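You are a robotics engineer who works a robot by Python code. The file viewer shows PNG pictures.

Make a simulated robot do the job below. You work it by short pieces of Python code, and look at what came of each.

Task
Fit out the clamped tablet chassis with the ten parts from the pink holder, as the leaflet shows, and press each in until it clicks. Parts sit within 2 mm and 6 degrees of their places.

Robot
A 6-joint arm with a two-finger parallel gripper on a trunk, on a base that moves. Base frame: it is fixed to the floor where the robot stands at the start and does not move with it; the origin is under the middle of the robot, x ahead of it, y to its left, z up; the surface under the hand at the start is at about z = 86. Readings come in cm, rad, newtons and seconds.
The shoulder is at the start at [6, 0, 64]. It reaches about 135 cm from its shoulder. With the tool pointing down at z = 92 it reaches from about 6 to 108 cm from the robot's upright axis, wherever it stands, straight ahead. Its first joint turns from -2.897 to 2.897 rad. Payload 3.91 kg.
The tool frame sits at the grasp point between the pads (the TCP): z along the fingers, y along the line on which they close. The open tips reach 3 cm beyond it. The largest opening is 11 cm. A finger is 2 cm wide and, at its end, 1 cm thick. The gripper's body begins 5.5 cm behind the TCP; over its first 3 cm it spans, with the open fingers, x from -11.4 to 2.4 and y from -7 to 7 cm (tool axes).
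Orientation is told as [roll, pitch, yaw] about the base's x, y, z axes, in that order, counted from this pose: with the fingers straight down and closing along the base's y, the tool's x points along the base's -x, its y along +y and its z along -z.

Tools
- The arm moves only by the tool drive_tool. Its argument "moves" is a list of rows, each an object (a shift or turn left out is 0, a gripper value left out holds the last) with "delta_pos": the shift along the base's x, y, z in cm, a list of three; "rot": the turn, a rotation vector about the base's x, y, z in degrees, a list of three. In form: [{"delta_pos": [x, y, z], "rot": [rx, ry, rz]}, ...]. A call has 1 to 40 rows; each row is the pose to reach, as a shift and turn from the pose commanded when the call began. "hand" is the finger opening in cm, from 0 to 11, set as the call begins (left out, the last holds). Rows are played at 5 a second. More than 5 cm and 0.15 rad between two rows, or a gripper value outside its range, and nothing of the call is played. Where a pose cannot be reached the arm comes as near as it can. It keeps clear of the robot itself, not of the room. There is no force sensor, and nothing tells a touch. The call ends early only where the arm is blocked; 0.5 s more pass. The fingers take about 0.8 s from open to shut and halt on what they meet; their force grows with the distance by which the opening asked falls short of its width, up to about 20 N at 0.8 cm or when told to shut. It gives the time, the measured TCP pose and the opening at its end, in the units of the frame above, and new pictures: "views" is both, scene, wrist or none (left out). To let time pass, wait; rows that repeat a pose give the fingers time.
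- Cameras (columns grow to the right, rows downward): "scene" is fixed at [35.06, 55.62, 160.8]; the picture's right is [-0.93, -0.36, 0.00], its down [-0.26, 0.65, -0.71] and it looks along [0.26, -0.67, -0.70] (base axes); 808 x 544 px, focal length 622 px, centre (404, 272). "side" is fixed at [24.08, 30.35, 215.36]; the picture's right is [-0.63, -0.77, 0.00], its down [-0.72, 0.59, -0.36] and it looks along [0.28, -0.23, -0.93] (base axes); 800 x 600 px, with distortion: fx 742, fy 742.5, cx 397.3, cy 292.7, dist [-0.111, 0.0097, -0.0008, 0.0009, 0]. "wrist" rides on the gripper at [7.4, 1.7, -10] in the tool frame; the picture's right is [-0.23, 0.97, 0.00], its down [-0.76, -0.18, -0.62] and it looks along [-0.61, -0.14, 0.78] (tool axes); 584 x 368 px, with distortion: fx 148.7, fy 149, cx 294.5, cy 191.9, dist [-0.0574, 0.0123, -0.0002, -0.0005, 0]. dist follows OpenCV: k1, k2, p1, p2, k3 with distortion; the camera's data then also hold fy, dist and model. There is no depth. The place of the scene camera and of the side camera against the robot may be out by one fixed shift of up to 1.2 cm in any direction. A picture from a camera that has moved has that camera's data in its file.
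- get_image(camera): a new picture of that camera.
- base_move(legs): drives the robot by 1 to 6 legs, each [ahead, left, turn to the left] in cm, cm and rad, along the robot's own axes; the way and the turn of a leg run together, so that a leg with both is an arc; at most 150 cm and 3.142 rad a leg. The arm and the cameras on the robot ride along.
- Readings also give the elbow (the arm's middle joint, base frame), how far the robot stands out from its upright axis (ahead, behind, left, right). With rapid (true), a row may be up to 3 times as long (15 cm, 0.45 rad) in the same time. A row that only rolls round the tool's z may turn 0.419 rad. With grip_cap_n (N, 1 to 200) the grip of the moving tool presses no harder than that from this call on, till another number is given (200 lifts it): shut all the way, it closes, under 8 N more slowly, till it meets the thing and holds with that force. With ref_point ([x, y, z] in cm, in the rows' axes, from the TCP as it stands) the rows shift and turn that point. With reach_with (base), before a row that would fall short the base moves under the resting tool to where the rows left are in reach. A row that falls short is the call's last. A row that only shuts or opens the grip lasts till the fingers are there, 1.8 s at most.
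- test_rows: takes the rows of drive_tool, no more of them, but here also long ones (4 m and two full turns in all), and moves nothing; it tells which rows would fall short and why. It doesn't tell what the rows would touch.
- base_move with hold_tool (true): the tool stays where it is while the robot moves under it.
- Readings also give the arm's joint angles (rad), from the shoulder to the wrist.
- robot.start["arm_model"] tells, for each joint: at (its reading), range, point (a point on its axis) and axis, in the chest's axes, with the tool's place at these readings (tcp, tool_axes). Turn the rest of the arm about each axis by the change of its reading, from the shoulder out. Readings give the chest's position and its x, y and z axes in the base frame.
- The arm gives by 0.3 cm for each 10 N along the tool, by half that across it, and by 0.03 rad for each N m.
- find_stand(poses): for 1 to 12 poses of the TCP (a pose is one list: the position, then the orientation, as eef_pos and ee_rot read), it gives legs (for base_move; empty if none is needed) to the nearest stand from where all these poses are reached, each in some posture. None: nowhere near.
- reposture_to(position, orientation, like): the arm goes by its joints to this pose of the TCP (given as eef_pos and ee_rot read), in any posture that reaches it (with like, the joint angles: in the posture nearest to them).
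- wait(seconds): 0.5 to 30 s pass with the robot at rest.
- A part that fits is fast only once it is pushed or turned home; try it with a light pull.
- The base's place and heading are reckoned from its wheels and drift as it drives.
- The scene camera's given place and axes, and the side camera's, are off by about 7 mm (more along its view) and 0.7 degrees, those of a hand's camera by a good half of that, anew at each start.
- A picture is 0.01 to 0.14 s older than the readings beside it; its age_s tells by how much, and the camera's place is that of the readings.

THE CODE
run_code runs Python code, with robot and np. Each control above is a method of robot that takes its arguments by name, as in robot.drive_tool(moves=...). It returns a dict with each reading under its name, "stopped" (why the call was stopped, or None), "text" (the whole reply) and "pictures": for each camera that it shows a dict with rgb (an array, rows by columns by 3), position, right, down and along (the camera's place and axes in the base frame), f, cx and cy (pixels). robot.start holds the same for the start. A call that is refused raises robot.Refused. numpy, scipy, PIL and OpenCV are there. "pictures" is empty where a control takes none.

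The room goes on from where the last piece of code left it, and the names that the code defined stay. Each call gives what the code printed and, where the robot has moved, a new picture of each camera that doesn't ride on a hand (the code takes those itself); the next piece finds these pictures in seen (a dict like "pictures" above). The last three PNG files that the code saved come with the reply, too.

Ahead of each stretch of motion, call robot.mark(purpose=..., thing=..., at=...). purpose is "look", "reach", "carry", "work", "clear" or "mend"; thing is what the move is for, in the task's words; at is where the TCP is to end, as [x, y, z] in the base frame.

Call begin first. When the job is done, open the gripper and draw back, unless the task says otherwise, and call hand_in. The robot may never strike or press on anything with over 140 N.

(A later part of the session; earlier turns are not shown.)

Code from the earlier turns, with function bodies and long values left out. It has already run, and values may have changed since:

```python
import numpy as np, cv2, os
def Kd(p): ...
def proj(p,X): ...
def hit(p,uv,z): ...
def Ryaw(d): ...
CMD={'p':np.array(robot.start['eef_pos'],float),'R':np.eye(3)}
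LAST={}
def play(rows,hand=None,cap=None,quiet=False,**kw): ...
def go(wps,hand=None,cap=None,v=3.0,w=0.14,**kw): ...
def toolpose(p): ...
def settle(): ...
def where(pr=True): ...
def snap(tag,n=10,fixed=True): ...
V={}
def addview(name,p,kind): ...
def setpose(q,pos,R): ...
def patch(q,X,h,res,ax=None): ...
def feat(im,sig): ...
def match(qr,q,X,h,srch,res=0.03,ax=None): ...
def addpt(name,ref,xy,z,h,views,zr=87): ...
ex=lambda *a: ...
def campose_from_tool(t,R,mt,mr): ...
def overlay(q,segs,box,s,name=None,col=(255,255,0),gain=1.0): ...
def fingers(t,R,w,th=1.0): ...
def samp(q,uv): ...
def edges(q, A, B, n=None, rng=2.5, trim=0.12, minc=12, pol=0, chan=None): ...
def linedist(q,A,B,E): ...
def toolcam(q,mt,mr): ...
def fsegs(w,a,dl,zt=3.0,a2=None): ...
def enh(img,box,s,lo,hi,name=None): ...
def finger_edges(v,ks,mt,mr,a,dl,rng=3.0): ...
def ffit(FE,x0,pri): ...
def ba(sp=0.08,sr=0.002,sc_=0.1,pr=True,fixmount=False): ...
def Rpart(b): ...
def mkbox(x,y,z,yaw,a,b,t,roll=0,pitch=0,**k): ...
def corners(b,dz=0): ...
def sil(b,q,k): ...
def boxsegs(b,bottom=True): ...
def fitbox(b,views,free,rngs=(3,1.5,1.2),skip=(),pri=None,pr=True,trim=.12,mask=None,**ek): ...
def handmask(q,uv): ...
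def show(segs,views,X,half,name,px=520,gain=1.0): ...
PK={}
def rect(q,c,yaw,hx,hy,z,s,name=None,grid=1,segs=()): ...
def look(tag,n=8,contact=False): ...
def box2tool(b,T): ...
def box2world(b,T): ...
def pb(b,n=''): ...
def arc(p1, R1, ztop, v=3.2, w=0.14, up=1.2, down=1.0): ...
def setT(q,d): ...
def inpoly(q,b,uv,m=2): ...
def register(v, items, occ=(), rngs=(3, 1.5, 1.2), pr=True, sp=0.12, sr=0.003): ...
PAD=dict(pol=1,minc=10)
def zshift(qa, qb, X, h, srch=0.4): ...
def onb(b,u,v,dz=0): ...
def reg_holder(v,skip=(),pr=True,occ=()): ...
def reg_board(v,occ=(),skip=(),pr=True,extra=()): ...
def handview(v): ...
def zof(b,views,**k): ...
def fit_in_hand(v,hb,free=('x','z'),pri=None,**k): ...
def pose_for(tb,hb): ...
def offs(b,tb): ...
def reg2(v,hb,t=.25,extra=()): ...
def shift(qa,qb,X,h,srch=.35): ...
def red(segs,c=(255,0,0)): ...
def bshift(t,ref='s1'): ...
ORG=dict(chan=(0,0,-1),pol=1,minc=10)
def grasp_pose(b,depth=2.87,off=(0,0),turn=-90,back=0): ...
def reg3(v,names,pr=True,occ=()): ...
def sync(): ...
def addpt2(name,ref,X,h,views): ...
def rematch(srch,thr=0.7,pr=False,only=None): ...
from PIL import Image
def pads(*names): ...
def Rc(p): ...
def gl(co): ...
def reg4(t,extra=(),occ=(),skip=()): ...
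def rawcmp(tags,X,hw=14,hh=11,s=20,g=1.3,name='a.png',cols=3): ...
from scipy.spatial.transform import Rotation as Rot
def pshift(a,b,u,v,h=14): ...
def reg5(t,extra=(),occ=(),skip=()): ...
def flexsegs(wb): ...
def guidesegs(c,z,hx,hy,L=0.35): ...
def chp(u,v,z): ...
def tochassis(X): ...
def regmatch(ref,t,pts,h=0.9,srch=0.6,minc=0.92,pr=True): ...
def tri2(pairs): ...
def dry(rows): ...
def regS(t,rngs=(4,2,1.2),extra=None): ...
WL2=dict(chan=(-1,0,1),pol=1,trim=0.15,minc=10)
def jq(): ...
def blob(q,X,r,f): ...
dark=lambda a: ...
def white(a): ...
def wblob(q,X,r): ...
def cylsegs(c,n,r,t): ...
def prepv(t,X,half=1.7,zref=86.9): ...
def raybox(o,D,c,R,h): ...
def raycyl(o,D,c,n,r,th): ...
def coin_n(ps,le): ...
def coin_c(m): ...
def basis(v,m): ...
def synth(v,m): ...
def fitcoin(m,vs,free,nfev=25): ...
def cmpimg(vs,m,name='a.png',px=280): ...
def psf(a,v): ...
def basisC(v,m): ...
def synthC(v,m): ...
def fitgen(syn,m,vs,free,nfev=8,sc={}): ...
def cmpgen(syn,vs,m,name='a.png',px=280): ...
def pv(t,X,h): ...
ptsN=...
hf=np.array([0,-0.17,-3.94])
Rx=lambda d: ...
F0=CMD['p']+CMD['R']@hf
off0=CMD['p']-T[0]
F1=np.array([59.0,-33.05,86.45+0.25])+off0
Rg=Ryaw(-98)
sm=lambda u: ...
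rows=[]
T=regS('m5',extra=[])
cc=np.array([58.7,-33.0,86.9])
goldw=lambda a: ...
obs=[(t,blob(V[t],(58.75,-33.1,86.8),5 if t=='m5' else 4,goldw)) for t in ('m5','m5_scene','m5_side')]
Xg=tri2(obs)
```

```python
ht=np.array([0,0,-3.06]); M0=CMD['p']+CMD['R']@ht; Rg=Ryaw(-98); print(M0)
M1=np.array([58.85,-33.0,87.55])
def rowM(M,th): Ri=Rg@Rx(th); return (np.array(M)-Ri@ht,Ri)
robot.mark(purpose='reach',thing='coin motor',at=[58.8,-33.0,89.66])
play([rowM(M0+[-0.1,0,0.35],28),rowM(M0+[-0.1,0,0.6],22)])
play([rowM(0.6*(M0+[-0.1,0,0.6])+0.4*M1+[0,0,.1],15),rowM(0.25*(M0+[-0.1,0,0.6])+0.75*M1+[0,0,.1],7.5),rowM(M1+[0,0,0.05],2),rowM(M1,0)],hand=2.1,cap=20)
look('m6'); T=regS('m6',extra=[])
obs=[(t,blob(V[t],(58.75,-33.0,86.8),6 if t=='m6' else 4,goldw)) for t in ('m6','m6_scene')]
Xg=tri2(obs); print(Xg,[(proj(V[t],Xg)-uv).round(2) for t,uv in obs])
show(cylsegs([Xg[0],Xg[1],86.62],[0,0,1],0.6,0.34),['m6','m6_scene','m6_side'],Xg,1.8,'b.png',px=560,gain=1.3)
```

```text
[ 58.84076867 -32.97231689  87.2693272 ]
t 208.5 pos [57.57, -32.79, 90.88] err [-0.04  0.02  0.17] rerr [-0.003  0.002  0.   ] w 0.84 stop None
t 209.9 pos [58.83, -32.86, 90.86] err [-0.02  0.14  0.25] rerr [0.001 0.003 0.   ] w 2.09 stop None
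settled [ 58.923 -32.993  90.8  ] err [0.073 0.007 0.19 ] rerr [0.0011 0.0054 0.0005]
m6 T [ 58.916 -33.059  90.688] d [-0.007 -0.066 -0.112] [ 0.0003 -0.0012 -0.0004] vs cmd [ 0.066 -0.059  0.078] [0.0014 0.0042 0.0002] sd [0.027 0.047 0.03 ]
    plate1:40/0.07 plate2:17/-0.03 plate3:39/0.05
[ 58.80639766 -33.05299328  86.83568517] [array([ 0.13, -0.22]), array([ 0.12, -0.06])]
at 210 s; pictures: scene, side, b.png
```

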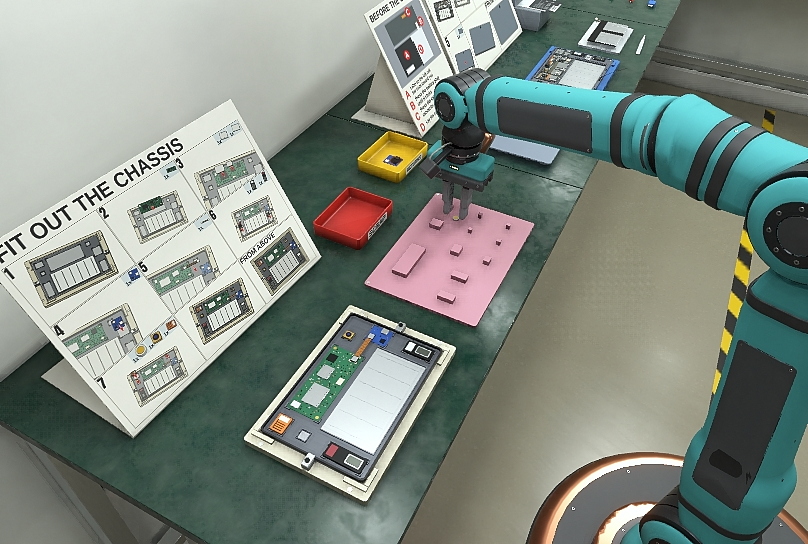

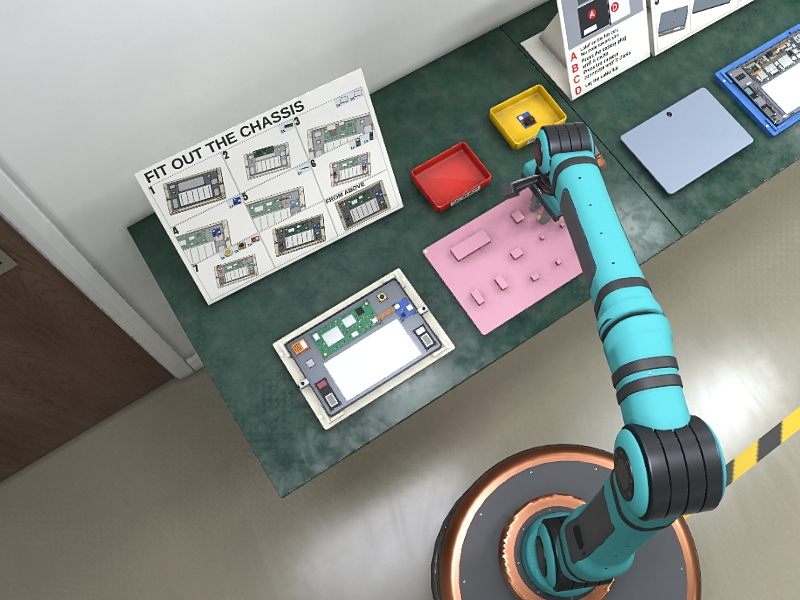

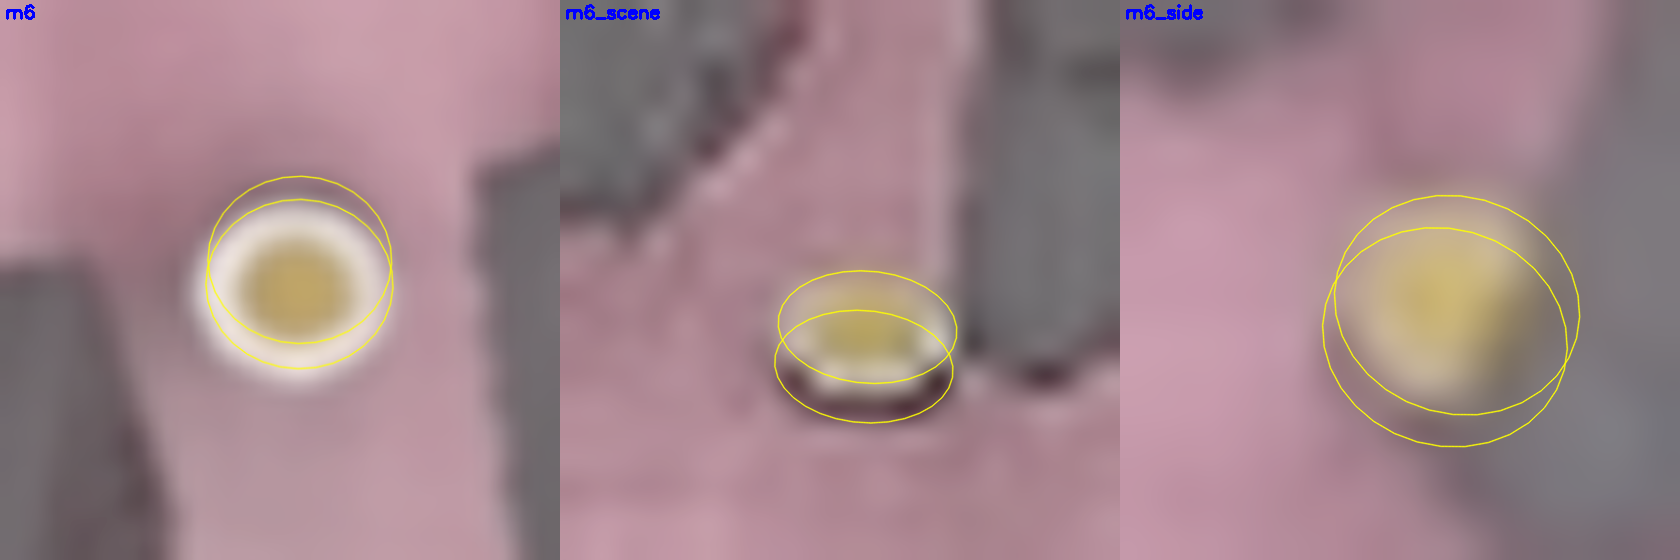

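```python
Xg=hit(V['m6'],blob(V['m6'],(58.8,-33.05,86.8),6,goldw),86.80)[0]; print(Xg)
dd=np.r_[Xg[:2]-T[0][:2],89.64-T[0][2]]; print(dd)
go([(CMD['p']+dd*[1,1,0.5],CMD['R']),(CMD['p']+dd,CMD['R'])],v=0.6)
look('m7'); T=regS('m7',extra=[]); T=regmatch('m6','m7',ptsN+[(58.8,-33.06,86.8)])
X7=hit(V['m7'],blob(V['m7'],(58.8,-33.05,86.8),6,goldw),86.80)[0]; print(X7,T[1].T@(X7-T[0]))
show(cylsegs([Xg[0],Xg[1],86.62],[0,0,1],0.6,0.34)+fingers(*T,2.2),['m7','m7_scene'],Xg,2.2,'b.png',px=700,gain=1.3)
```

```text
[ 58.77850455 -33.08827121  86.8       ]
[-0.13718228 -0.02946237 -1.04804041]
t 210.7 pos [58.67, -33.02, 89.69] err [-0.04  0.01  0.13] rerr [0.001 0.003 0.   ] w 2.09 stop None
settled [ 58.714 -33.11   89.777] err [ 0.002 -0.081  0.215] rerr [0.0013 0.005  0.0002]
m7 T [ 58.71  -33.125  89.683] d [-0.004 -0.015 -0.094] [ 0.001  -0.0012 -0.0006] vs cmd [-0.002 -0.096  0.121] [ 0.0023  0.0039 -0.0004] sd [0.025 0.046 0.028]
    plate1:40/0.05 plate2:17/-0.00 plate3:38/0.04
m7 T [ 58.716 -33.145  89.661] d [ 0.0016 -0.0348 -0.1159  0.0018  0.0012 -0.0019] n 10 res px [ 0.98 -0.14  0.01 -0.09  1.3  -2.34  0.03  0.01 -0.12  0.02 -0.04 -0.01
  0.1   0.03 -0.04  0.05  0.19 -0.03  0.    0.11]
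[ 58.77742519 -33.06552103  86.8       ] [-0.08150854  0.06848188 -2.86127814]
at 211 s; pictures: scene, side, b.png
```

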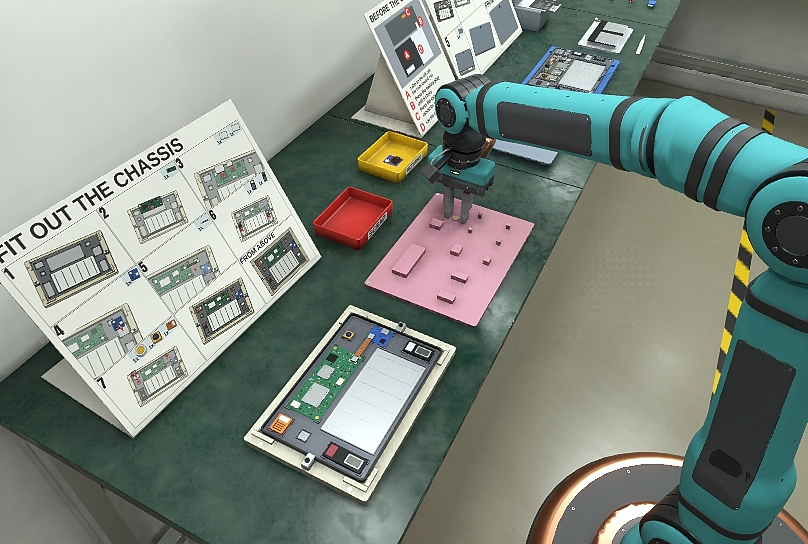

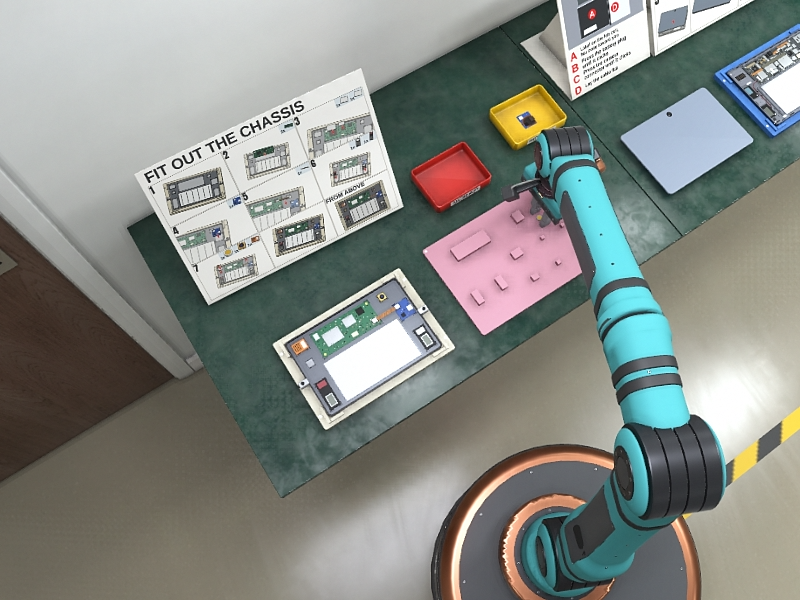

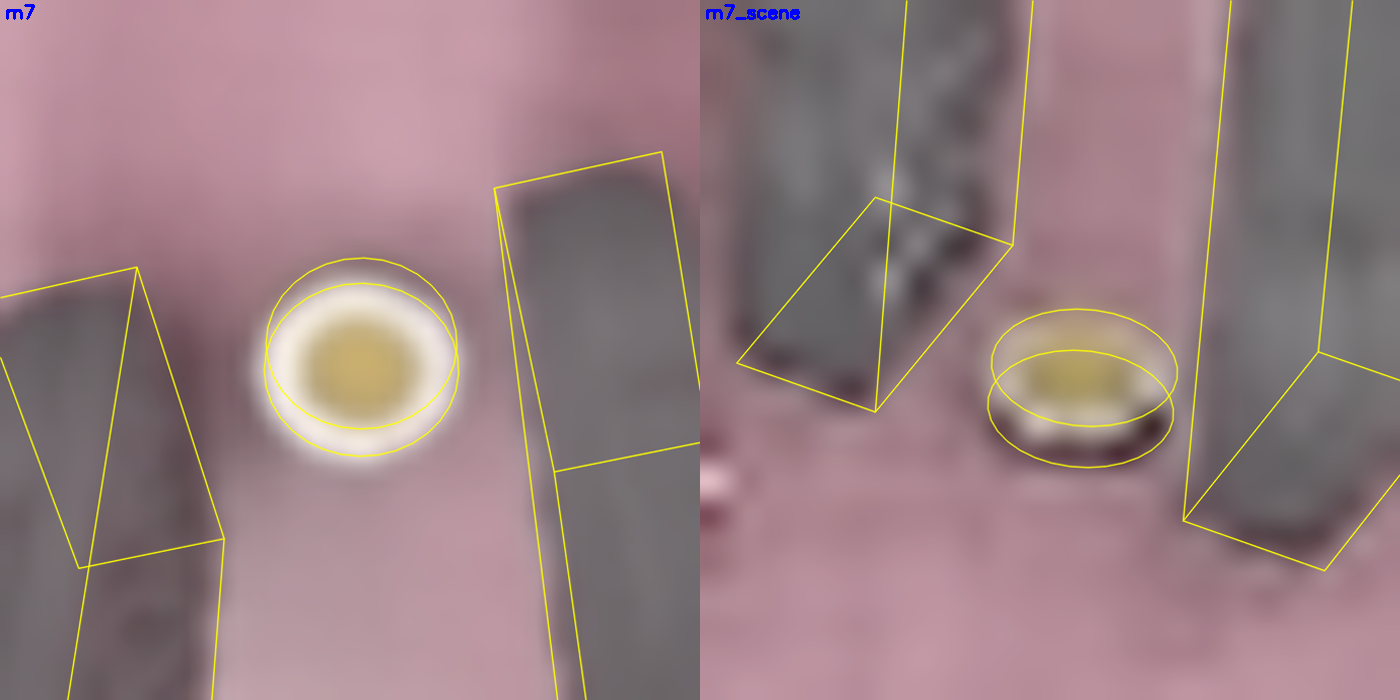

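```python
play([(CMD['p']+[0.05,0.03,-0.07],CMD['R'])]*2,hand=0,cap=7)
look('m8'); T=regmatch('m6','m8',ptsN)
uv8=blob(V['m8'],(58.8,-33.05,86.8),5,goldw); X8=hit(V['m8'],uv8,86.80)[0]; h8=T[1].T@(X8-T[0]); print(uv8,X8,h8)
show(cylsegs([X8[0],X8[1],86.62],[0,0,1],0.6,0.34)+fingers(*T,LAST['width']+.1),['m8','m8_scene'],X8,1.8,'b.png',px=700,gain=1.3)
```

```text
t 211.8 pos [58.55, -32.87, 89.83] err [-0.21  0.13  0.34] rerr [0.003 0.006 0.   ] w 1.14 stop None
settled [ 58.636 -33.118  89.581] err [-0.126 -0.118  0.089] rerr [0.0016 0.0069 0.0004]
m8 T [ 58.708 -33.097  89.574] d [ 0.0717  0.0209 -0.0068  0.0021  0.0015 -0.0019] n 8 res px [ 0.29 -0.13 -0.01  0.02  0.01 -0.03 -0.03  0.03 -0.06 -0.03  0.1   0.07
 -0.05  0.05  0.17 -0.02]
[294.93436474 167.15189873] [ 58.71007952 -33.09475298  86.8       ] [ 0.00449894  0.02623248 -2.77388295]
at 212 s; pictures: scene, side, b.png
```

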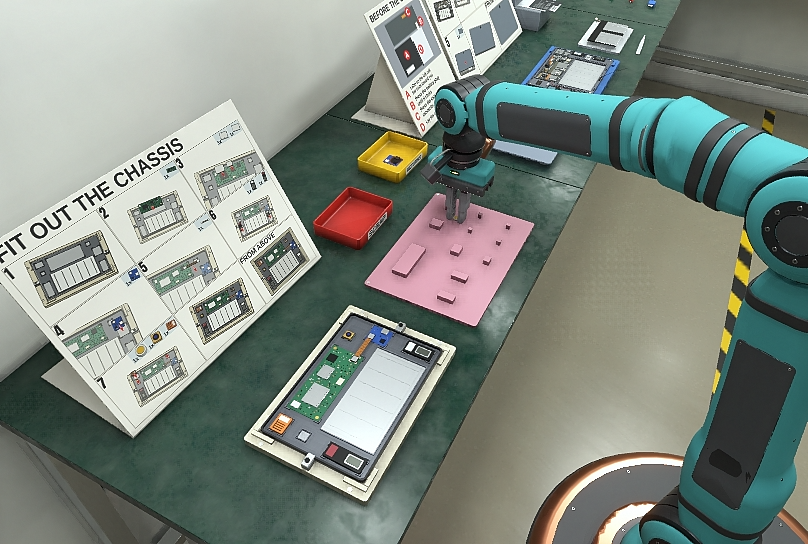

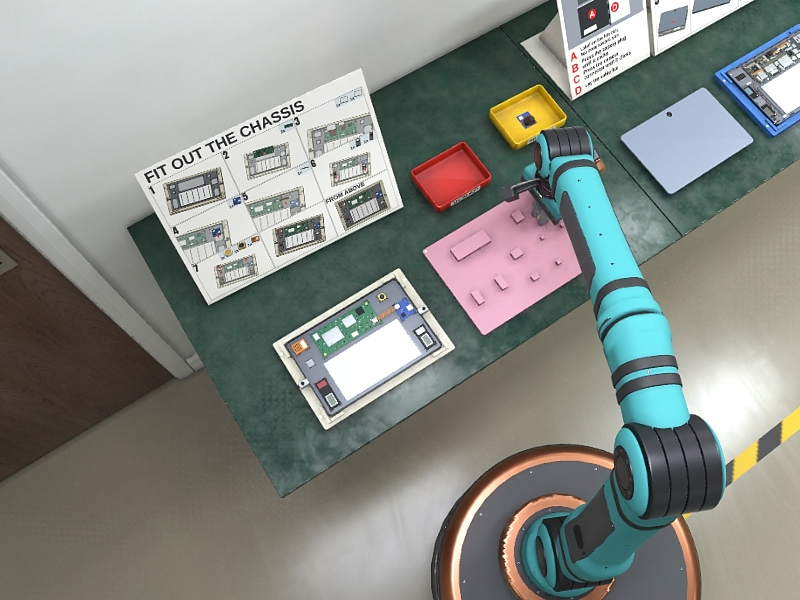

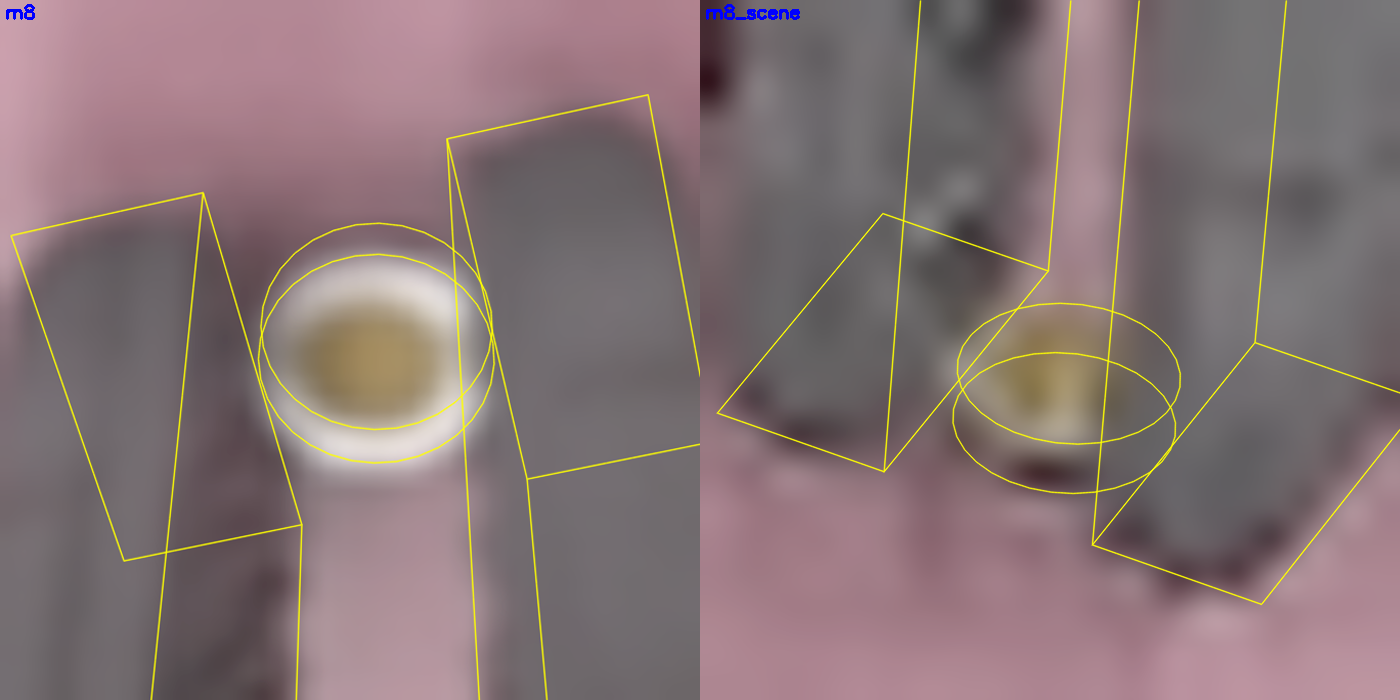

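```python
HM=mkbox(0.0,0.015,-2.78,0.0,1.2,1.2,0.34)
tm=mkbox(63.113,19.112,88.0,-95.93,1.2,1.2,0.34)
pt,Rt_=pose_for(tm,HM); print(pt)
rows=arc(pt+[0.0,0.0,0.75],Rt_,93.0,v=3.8); print(len(rows)); dry(rows)
robot.mark(purpose='carry',thing='coin motor',at=[float(x) for x in pt])
play(rows)
look('m9')
Image.fromarray(V['m9']['rgb']).resize((1168,736),Image.BICUBIC).save('a.png')
print(blob(V['m9'],np.array([box2world(HM,V['m9']['T'])[k] for k in 'xyz']),5,goldw),uv8)
```

```text
[63.09808027 19.1135497  90.78      ]
18
every row is in reach
t 216.7 pos [63.1, 19.4, 91.64] err [0.   0.29 0.11] rerr [-0.001  0.003 -0.001] w 1.14 stop None
settled [63.084 19.125 91.586] err [-0.014  0.012  0.056] rerr [-0.0024  0.0022 -0.0023]
[294.92809365 167.04347826] [294.93436474 167.15189873]
at 217 s; pictures: scene, side, a.png
```

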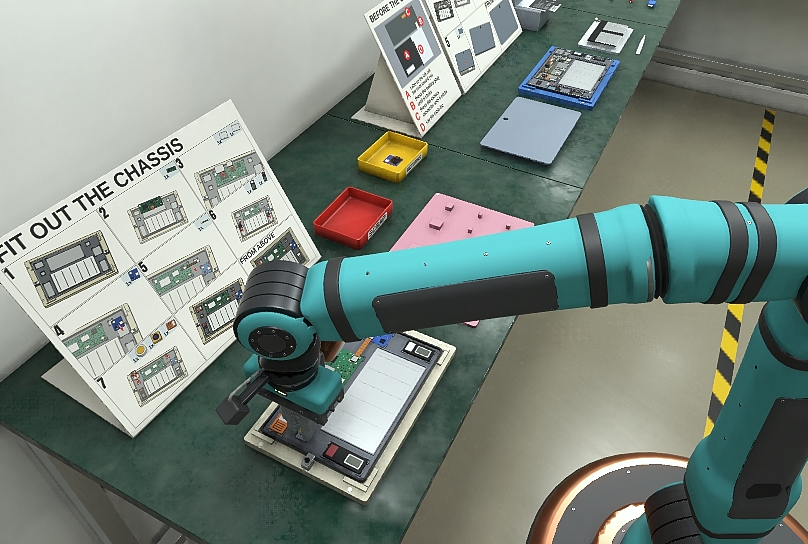

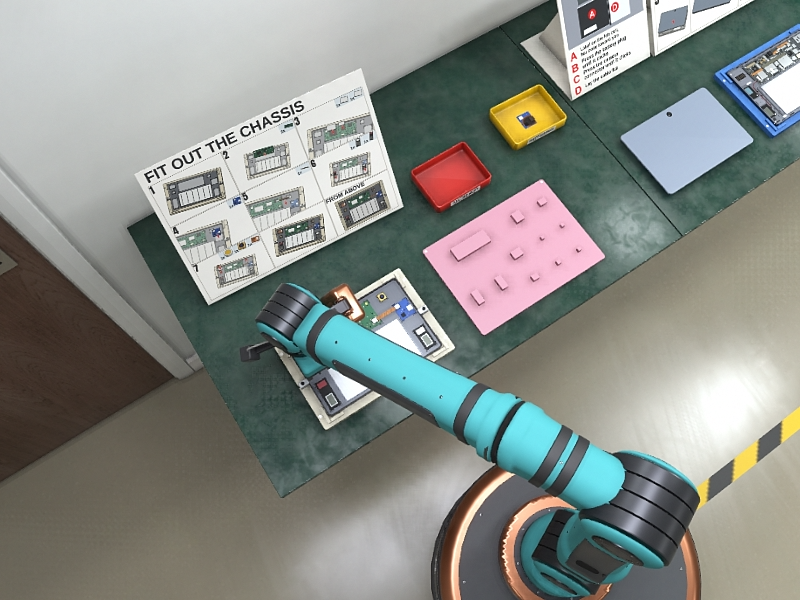

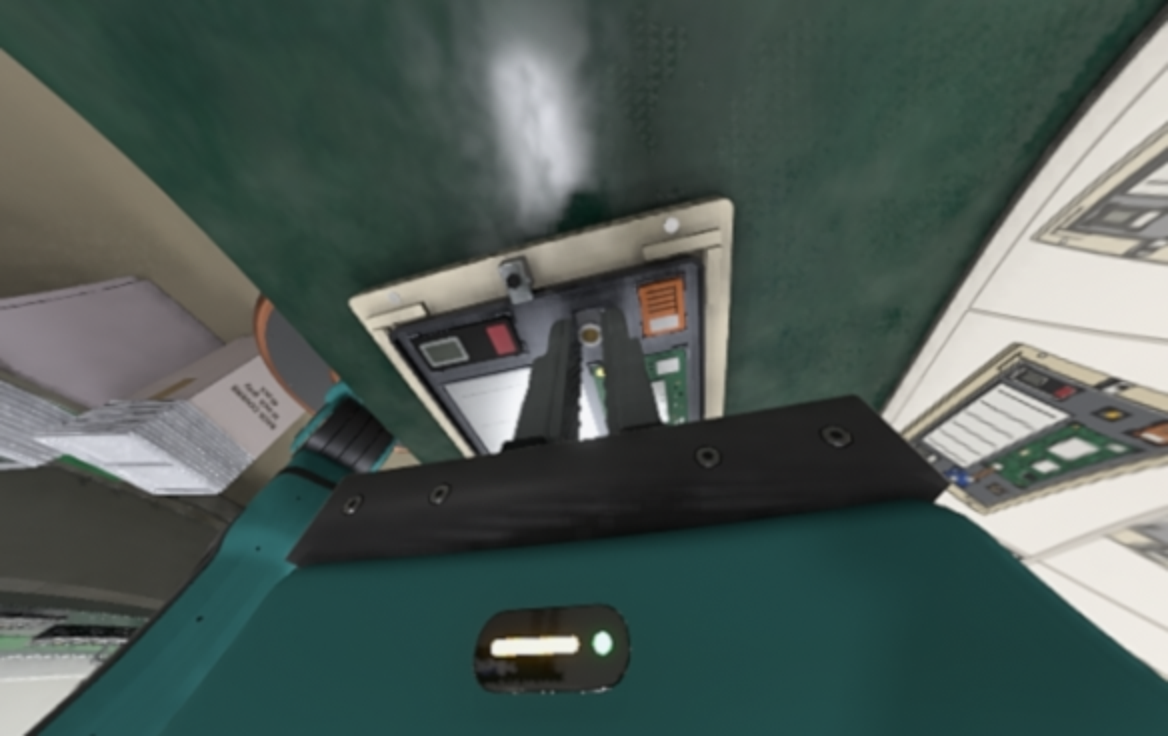

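```python
tO=mkbox(66.700,18.730,87.69,84.07,2.6,2.0,0.26)
labO=mkbox(66.64,17.98,87.69,84.07,0.73,1.42,0)
print('orange from fixed cams'); tO=fitbox(tO,['m6_scene','m6_side','c5','c10'],['x','y','z','yaw'],**ORG)
labO=fitbox(labO,['m6_scene','m6_side','c5','c10'],['x','y','z','a','b'],**WL2)
pts9=[(58.67,19.86,87.7),(66.35,15.33,87.66),(66.66,18.3,87.69),(66.72,19.2,87.69),(67.78,22.28,87.1),(55.6,20.2,87.7),(62.65,16.08,87.53)]
for ref in ('k5','k9'):
    T=regmatch(ref,'m9',[p for p in pts9 if p[0]<66.5 or p[0]>67],minc=0.85); offs(box2world(HM,T),tm)
register('m9',[('O',tO,ORG),('lab',labO,WL2),('wc',PK['wc'],WL2),('coin',PK['coin'],PAD),('bay',PK['bay'],PAD)])
T=V['m9']['T']; wb=box2world(HM,T); d,_=offs(wb,tm)
cc=T[0]+T[1]@np.array([0,0.015,-2.95])
show(boxsegs(tO)+boxsegs(labO)+boxsegs(PK['wc'])+boxsegs(PK['coin'])+boxsegs(PK['bay'])+cylsegs(cc,[0,0,1],0.6,0.34),['m9'],[63.1,18.8,87.6],6.5,'a.png',px=1200,gain=1.5)
show(boxsegs(PK['coin'])+cylsegs(cc,[0,0,1],0.6,0.34),['m9','m9_scene'],[63.1,19.1,87.9],1.8,'b.png',px=800,gain=1.8)
```

```text
orange from fixed cams
x=66.583±0.013 y=18.537±0.018 z=87.681±0.017 yaw=88.435±0.587
    m6_scene0:9/-0.20 m6_scene1:7/-0.27 m6_scene2:8/-0.92 m6_scene3:4/-0.92 m6_side0:9/0.39 m6_side1:6/0.15 m6_side2:5/-0.64 m6_side3:6/-0.00 c50:19/-0.15 c51:6/0.09 c52:12/-1.12 c53:16/0.14 c100:18/-0.11 c101:7/-0.00 c102:11/-1.12 c103:15/0.16
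x=66.607±0.008 y=18.010±0.010 z=87.712±0.010 a=0.702±0.010 b=1.393±0.010
    m6_scene0:3/0.15 m6_scene1:5/0.03 m6_scene2:3/0.15 m6_scene3:5/0.03 m6_side0:3/-0.17 m6_side1:4/-0.33 m6_side2:3/-0.38 m6_side3:4/-0.15 c50:5/-0.06 c51:10/-0.03 c52:5/-0.01 c53:11/-0.02 c100:5/0.09 c101:10/0.05 c102:4/-0.04 c103:10/0.03
m9 T [63.097 19.112 91.488] d [ 0.0133 -0.0134 -0.0981 -0.0001 -0.0009 -0.0042] n 3 res px [-0.04 -0.05  0.06 -0.02 -0.    0.07]
to go [ 0.004  0.009 -0.708] deg [ 0.14 -0.07  0.37]
m9 T [63.09  19.101 91.482] d [ 0.0058 -0.0244 -0.104  -0.0004 -0.0011 -0.0077] n 3 res px [-0.05 -0.07  0.11 -0.02 -0.02  0.09]
to go [ 0.012  0.021 -0.702] deg [ 0.16 -0.07  0.58]
m9 T [63.109 19.073 91.499] d [ 0.025 -0.053 -0.086] [ 0.0001 -0.0005  0.0009] vs cmd [ 0.011 -0.041 -0.031] [-0.0023  0.0017 -0.0014] sd [0.017 0.024 0.04 ]
    O0:9/-0.54 O1:6/0.08 lab0:3/0.06 lab1:8/-0.21 lab2:3/-0.03 lab3:8/-0.40 coin0:6/0.23 bay0:23/-0.13 bay1:12/-0.01 bay3:12/-0.07
to go [-0.007  0.047 -0.719] deg [ 0.13 -0.1   0.08]
at 217 s; pictures: a.png, b.png
```

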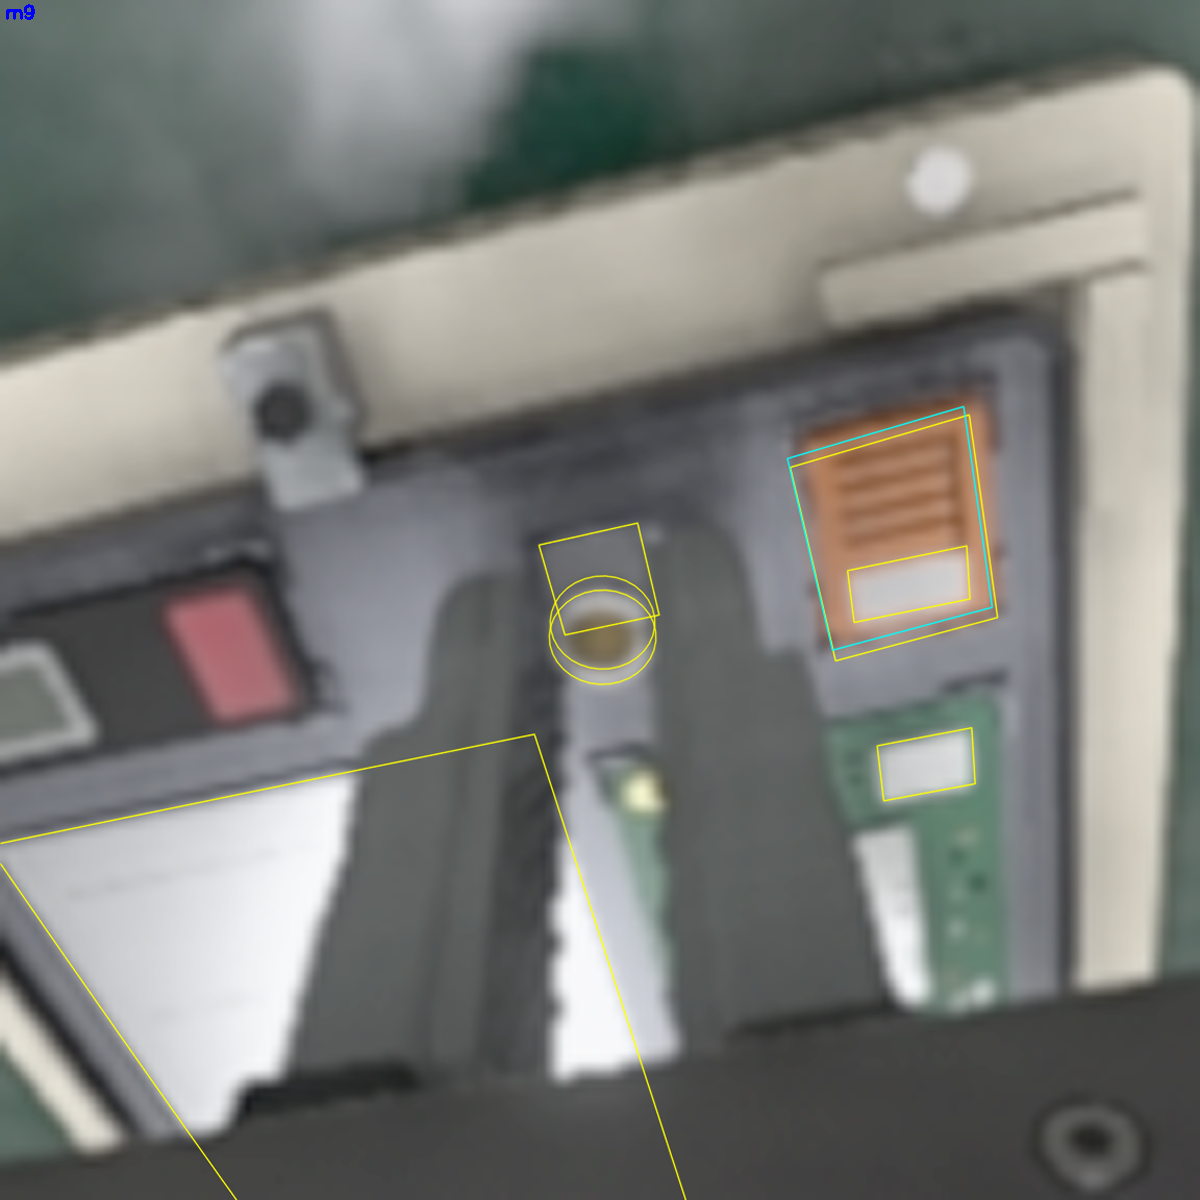

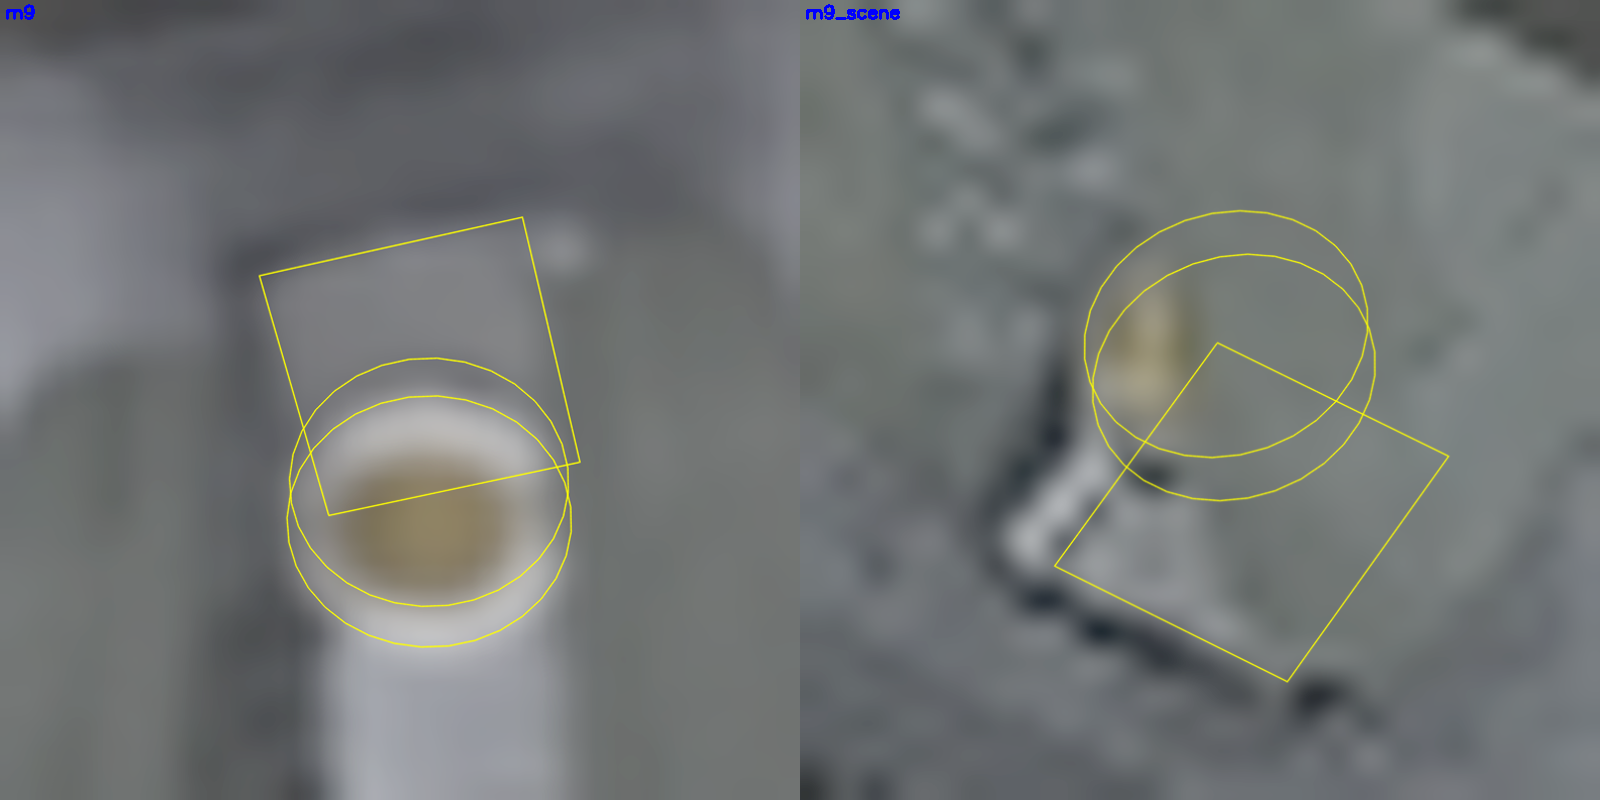

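```python
IT9=[('lab',labO,WL2),('wc',PK['wc'],dict(WL2,minc=15)),('coin',PK['coin'],PAD),('bay',PK['bay'],PAD)]
register('m9',IT9); T=V['m9']['T']; wb=box2world(HM,T); d,_=offs(wb,tm)
dd=np.r_[d[0],d[1]*0.7,-0.74]
go([(CMD['p']+dd*[1,1,0.5],CMD['R']),(CMD['p']+dd,CMD['R'])],v=0.5)
look('m10')
ptsP=[(58.67,19.86,87.7),(66.35,15.33,87.66),(66.66,18.1,87.69),(66.75,19.3,87.69),(67.78,22.28,87.1),(55.6,20.2,87.7),(60.73,22.43,88.6),(60.3,21.0,88.2),(68.6,23.3,87.1),(65.5,21.3,87.6)]
T=regmatch('m9','m10',ptsP); wb=box2world(HM,T); d,_=offs(wb,tm)
print(blob(V['m10'],np.array([wb[k] for k in 'xyz']),5,goldw),uv8)
```

```text
m9 T [63.114 19.073 91.498] d [ 0.03  -0.053 -0.087] [ 0.0001 -0.0003  0.0005] vs cmd [ 0.016 -0.041 -0.032] [-0.0023  0.0019 -0.0018] sd [0.018 0.024 0.04 ]
    lab0:3/0.02 lab1:8/-0.21 lab2:3/0.00 lab3:8/-0.40 coin0:6/0.23 bay0:23/-0.11 bay1:12/-0.02 bay3:12/-0.05
to go [-0.011  0.048 -0.718] deg [ 0.13 -0.11  0.11]
t 217.6 pos [63.04, 19.31, 91.04] err [-0.05  0.16  0.25] rerr [-0.003  0.003 -0.001] w 1.14 stop None
settled [63.01  19.074 90.937] err [-0.078 -0.073  0.147] rerr [-0.0033  0.0037 -0.0009]
m10 T [63.121 18.964 90.861] d [ 0.1118 -0.1102 -0.0755  0.0015 -0.0008 -0.0013] n 10 res px [ 0.02 -0.02 -0.04 -0.01 -0.2   0.01 -0.03  0.18 -0.03  0.03  0.03  0.05
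  0.05  0.15 -0.1  -0.15  0.39 -0.08  0.13 -0.08]
to go [-0.015  0.155 -0.081] deg [ 0.1  -0.17  0.12]
[294.96113602 167.0568012 ] [294.93436474 167.15189873]
at 218 s; pictures: scene, side
```

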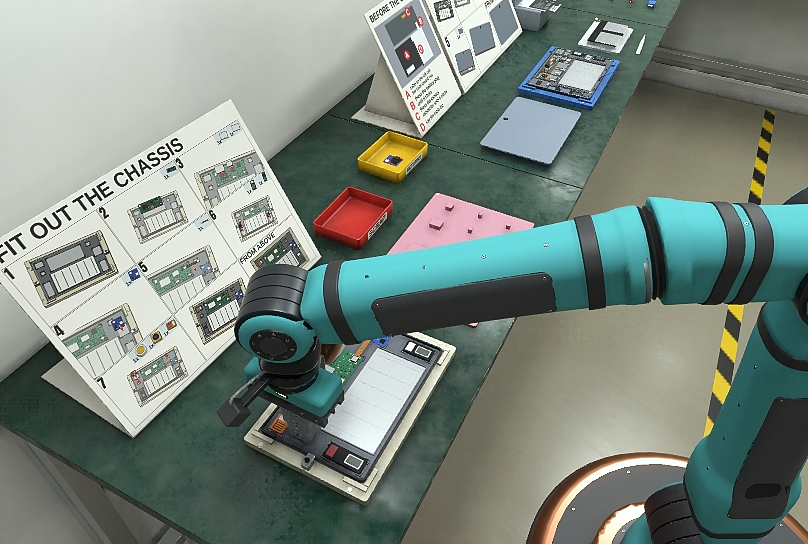

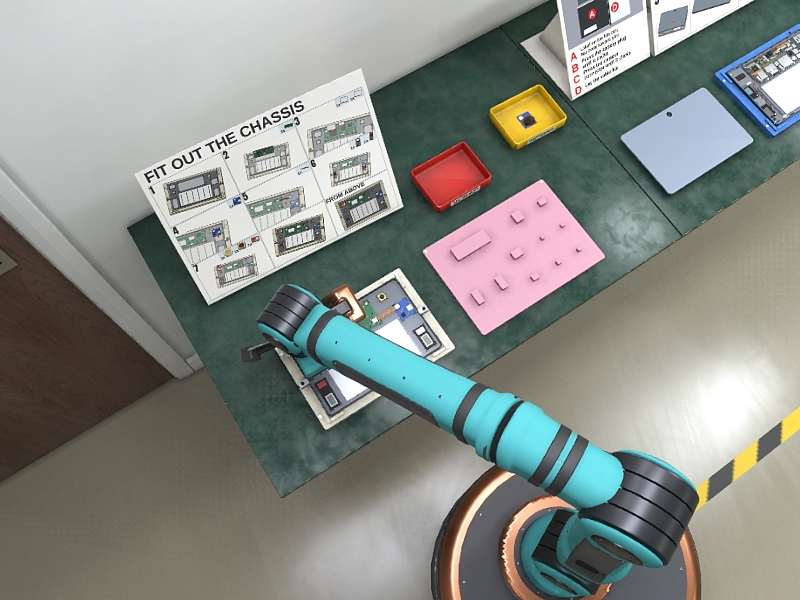

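```python
go([(CMD['p']+[-0.01,0.13,-0.07],CMD['R'])],v=0.5)
look('m11')
T=regmatch('m9','m11',ptsP); wb=box2world(HM,T); d,_=offs(wb,tm)
print(blob(V['m11'],np.array([wb[k] for k in 'xyz']),5,goldw),uv8)
```

```text
t 218.1 pos [62.97, 19.37, 90.7] err [-0.11  0.09 -0.02] rerr [-0.003  0.003 -0.001] w 1.14 stop None
settled [62.938 19.12  90.833] err [-0.139 -0.156  0.113] rerr [-0.0016  0.0034 -0.0012]
m11 T [63.059 19.06  90.721] d [ 0.1206 -0.0606 -0.1123  0.0002 -0.001  -0.0014] n 10 res px [ 0.01 -0.05  0.03  0.02 -0.25 -0.05  0.01  0.12  0.04 -0.05  0.01  0.03
  0.04  0.24 -0.08 -0.09 -3.23  0.65  1.58 -0.62]
to go [0.046 0.058 0.059] deg [ 0.08 -0.14  0.15]
[294.94968553 167.09119497] [294.93436474 167.15189873]
at 218 s; pictures: scene, side
```

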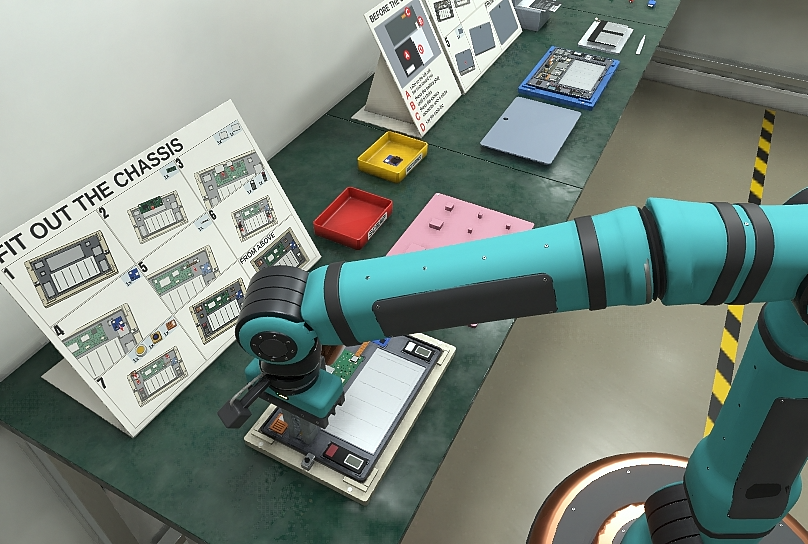

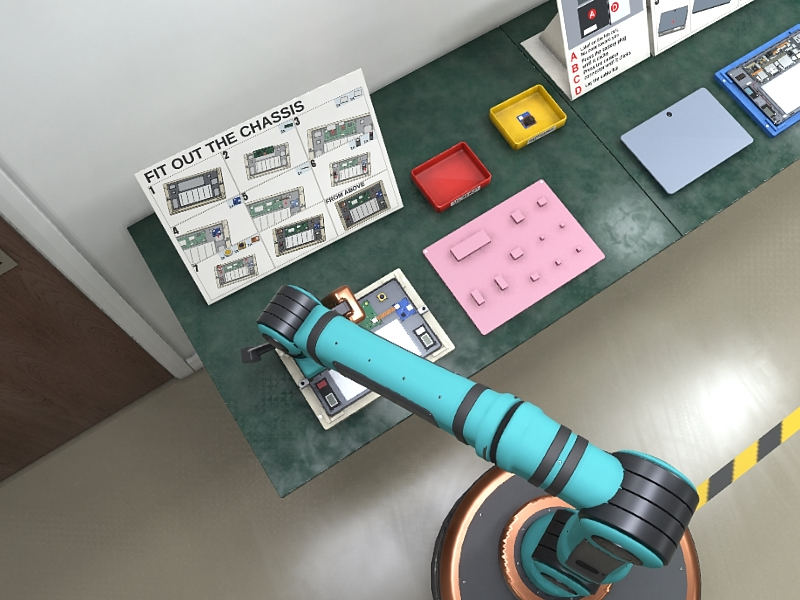

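```python
robot.mark(purpose='clear',thing='coin motor',at=[63.08,19.08,90.75])
play([(CMD['p'],CMD['R'])],hand=1.6)
look('m12'); T=regmatch('m9','m12',ptsP)
uv=blob(V['m12'],(tm['x'],tm['y'],87.85),5,goldw); print(uv)
print([hit(V['m12'],uv,z)[0].round(3) for z in (87.74,87.84,87.94)])
show(cylsegs([tm['x'],tm['y'],87.67],[0,0,1],0.6,0.34),['m11','m12','m12_scene'],[63.1,19.1,87.8],1.6,'b.png',px=560,gain=1.8)
```

```text
t 218.6 pos [62.97, 19.4, 90.66] err [-0.11  0.12 -0.06] rerr [-0.003  0.004 -0.001] w 1.55 stop None
settled [62.938 19.143 90.802] err [-0.139 -0.134  0.082] rerr [-0.0024  0.0045 -0.0013]
m12 T [63.064 19.093 90.689] d [ 1.257e-01 -4.940e-02 -1.124e-01  1.000e-04 -3.000e-04 -1.100e-03] n 10 res px [-0.03 -0.07  0.07  0.   -0.29  0.   -0.02  0.08  0.   -0.05  0.    0.01
  0.17  0.33 -0.06 -0.02 -4.63  1.15  0.68 -0.46]
[295.22478992 166.61554622]
[array([63.091, 19.032, 87.74 ]), array([63.109, 19.084, 87.84 ]), array([63.127, 19.137, 87.94 ])]
at 219 s; pictures: scene, side, b.png
```

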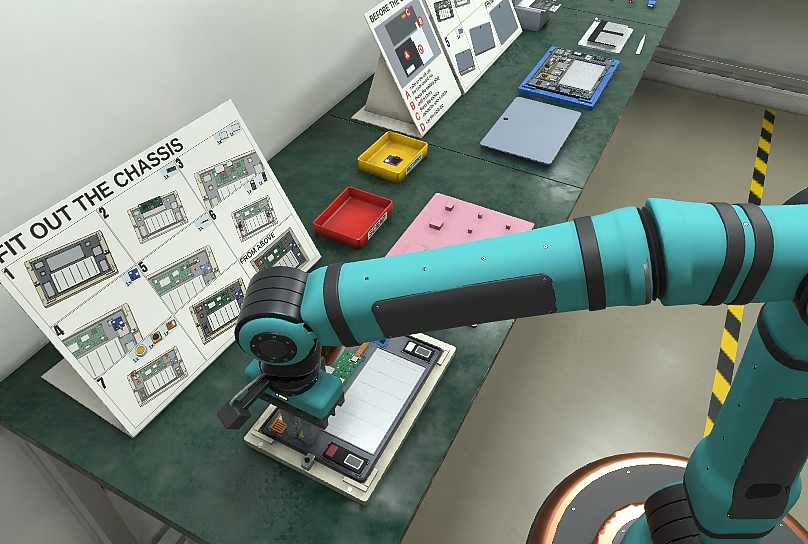

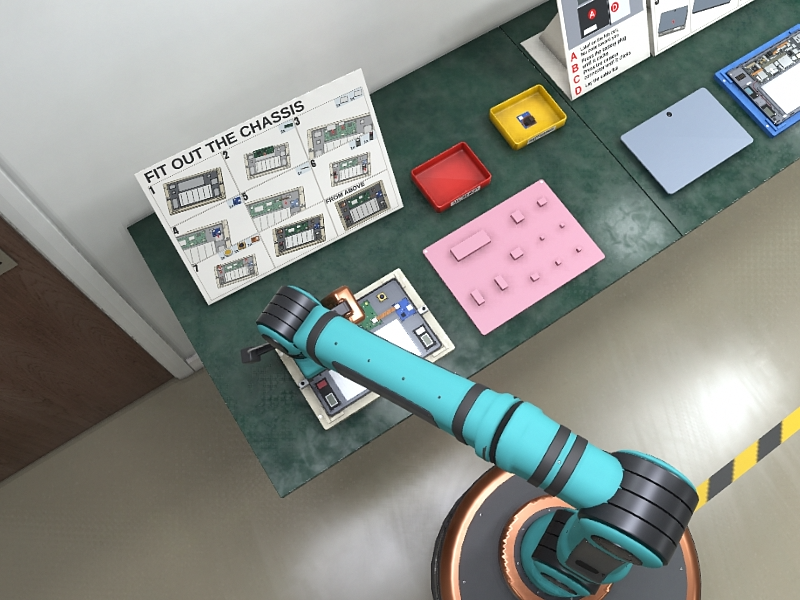

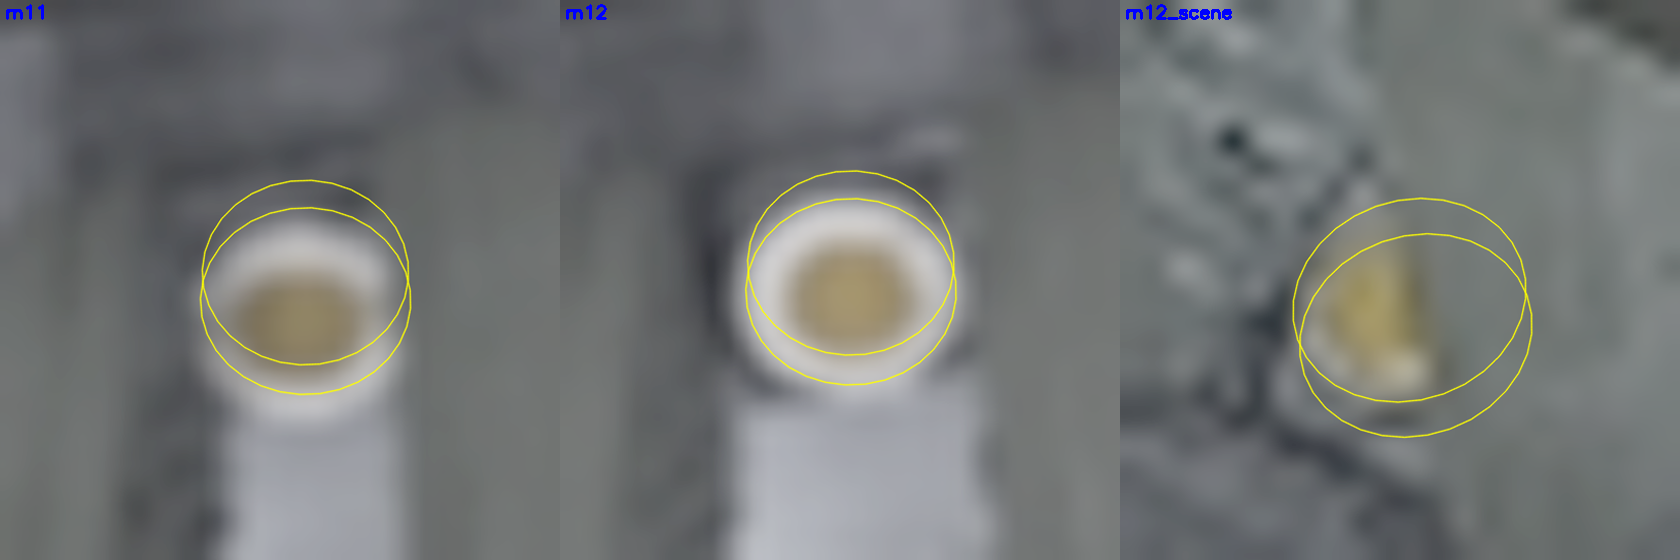

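```python
robot.mark(purpose='work',thing='coin motor',at=[63.11,19.11,90.8])
p=CMD['p'].copy(); R=CMD['R']; pc=p[:2]+np.array([0.03,-0.03])
play([(np.r_[p[:2],91.15],R),(np.r_[pc,91.6],R)])
look('m13'); T=regmatch('m9','m13',ptsP[:8])
uv=blob(V['m13'],(tm['x'],tm['y'],87.85),5,goldw); print(uv)
print([hit(V['m13'],uv,z)[0].round(3) for z in (87.74,87.84,87.94)])
ok=abs(T[0][0]-63.11)<0.3 and abs(T[0][1]-19.11)<0.3 and T[0][2]>91.35 and np.linalg.norm(hit(V['m13'],uv,87.87)[0][:2]-[63.113,19.112])<0.12
print(ok)
if ok:
    pc=pc+np.clip(np.array([63.11,19.11])-T[0][:2],-.15,.15)*0.7
    play([(np.r_[pc,z],R) for z in (91.55,91.25,90.95,90.65,90.35,90.05)],hand=0,cap=200)
    look('m14',contact=True); T=regmatch('m9','m14',ptsP[:8])
```

```text
t 219.4 pos [63.05, 19.44, 91.79] err [-0.06  0.19  0.19] rerr [-0.003  0.004 -0.001] w 1.55 stop None
settled [63.143 19.113 91.584] err [ 0.036 -0.134 -0.016] rerr [-0.0025  0.005  -0.0013]
m13 T [63.121 19.046 91.541] d [-0.0217 -0.0672 -0.0429  0.0005 -0.0003 -0.0011] n 8 res px [-0.04 -0.01  0.05 -0.03 -0.19  0.04 -0.12  0.07  0.07 -0.07  0.01  0.02
  0.02  0.03  0.05 -0.06]
[294.69067358 161.98756477]
[array([63.112, 19.042, 87.74 ]), array([63.129, 19.091, 87.84 ]), array([63.147, 19.14 , 87.94 ])]
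True
t 221.1 pos [62.84, 19.28, 90.97] err [-0.26 -0.01  0.92] rerr [-0.003  0.003 -0.001] w 0.0 stop None
settled [62.961 19.189 90.758] err [-0.138 -0.103  0.708] rerr [-0.0038  0.0032 -0.0013]
m14 T [62.981 19.1   90.718] d [ 0.0205 -0.0883 -0.0402  0.0005 -0.0014 -0.0017] n 8 res px [-0.03 -0.07 -0.03  0.06 -0.04 -0.08 -0.04  0.07  0.09 -0.06  0.05  0.04
  0.04  0.32 -0.03 -0.04]
at 221 s; pictures: scene, side
```

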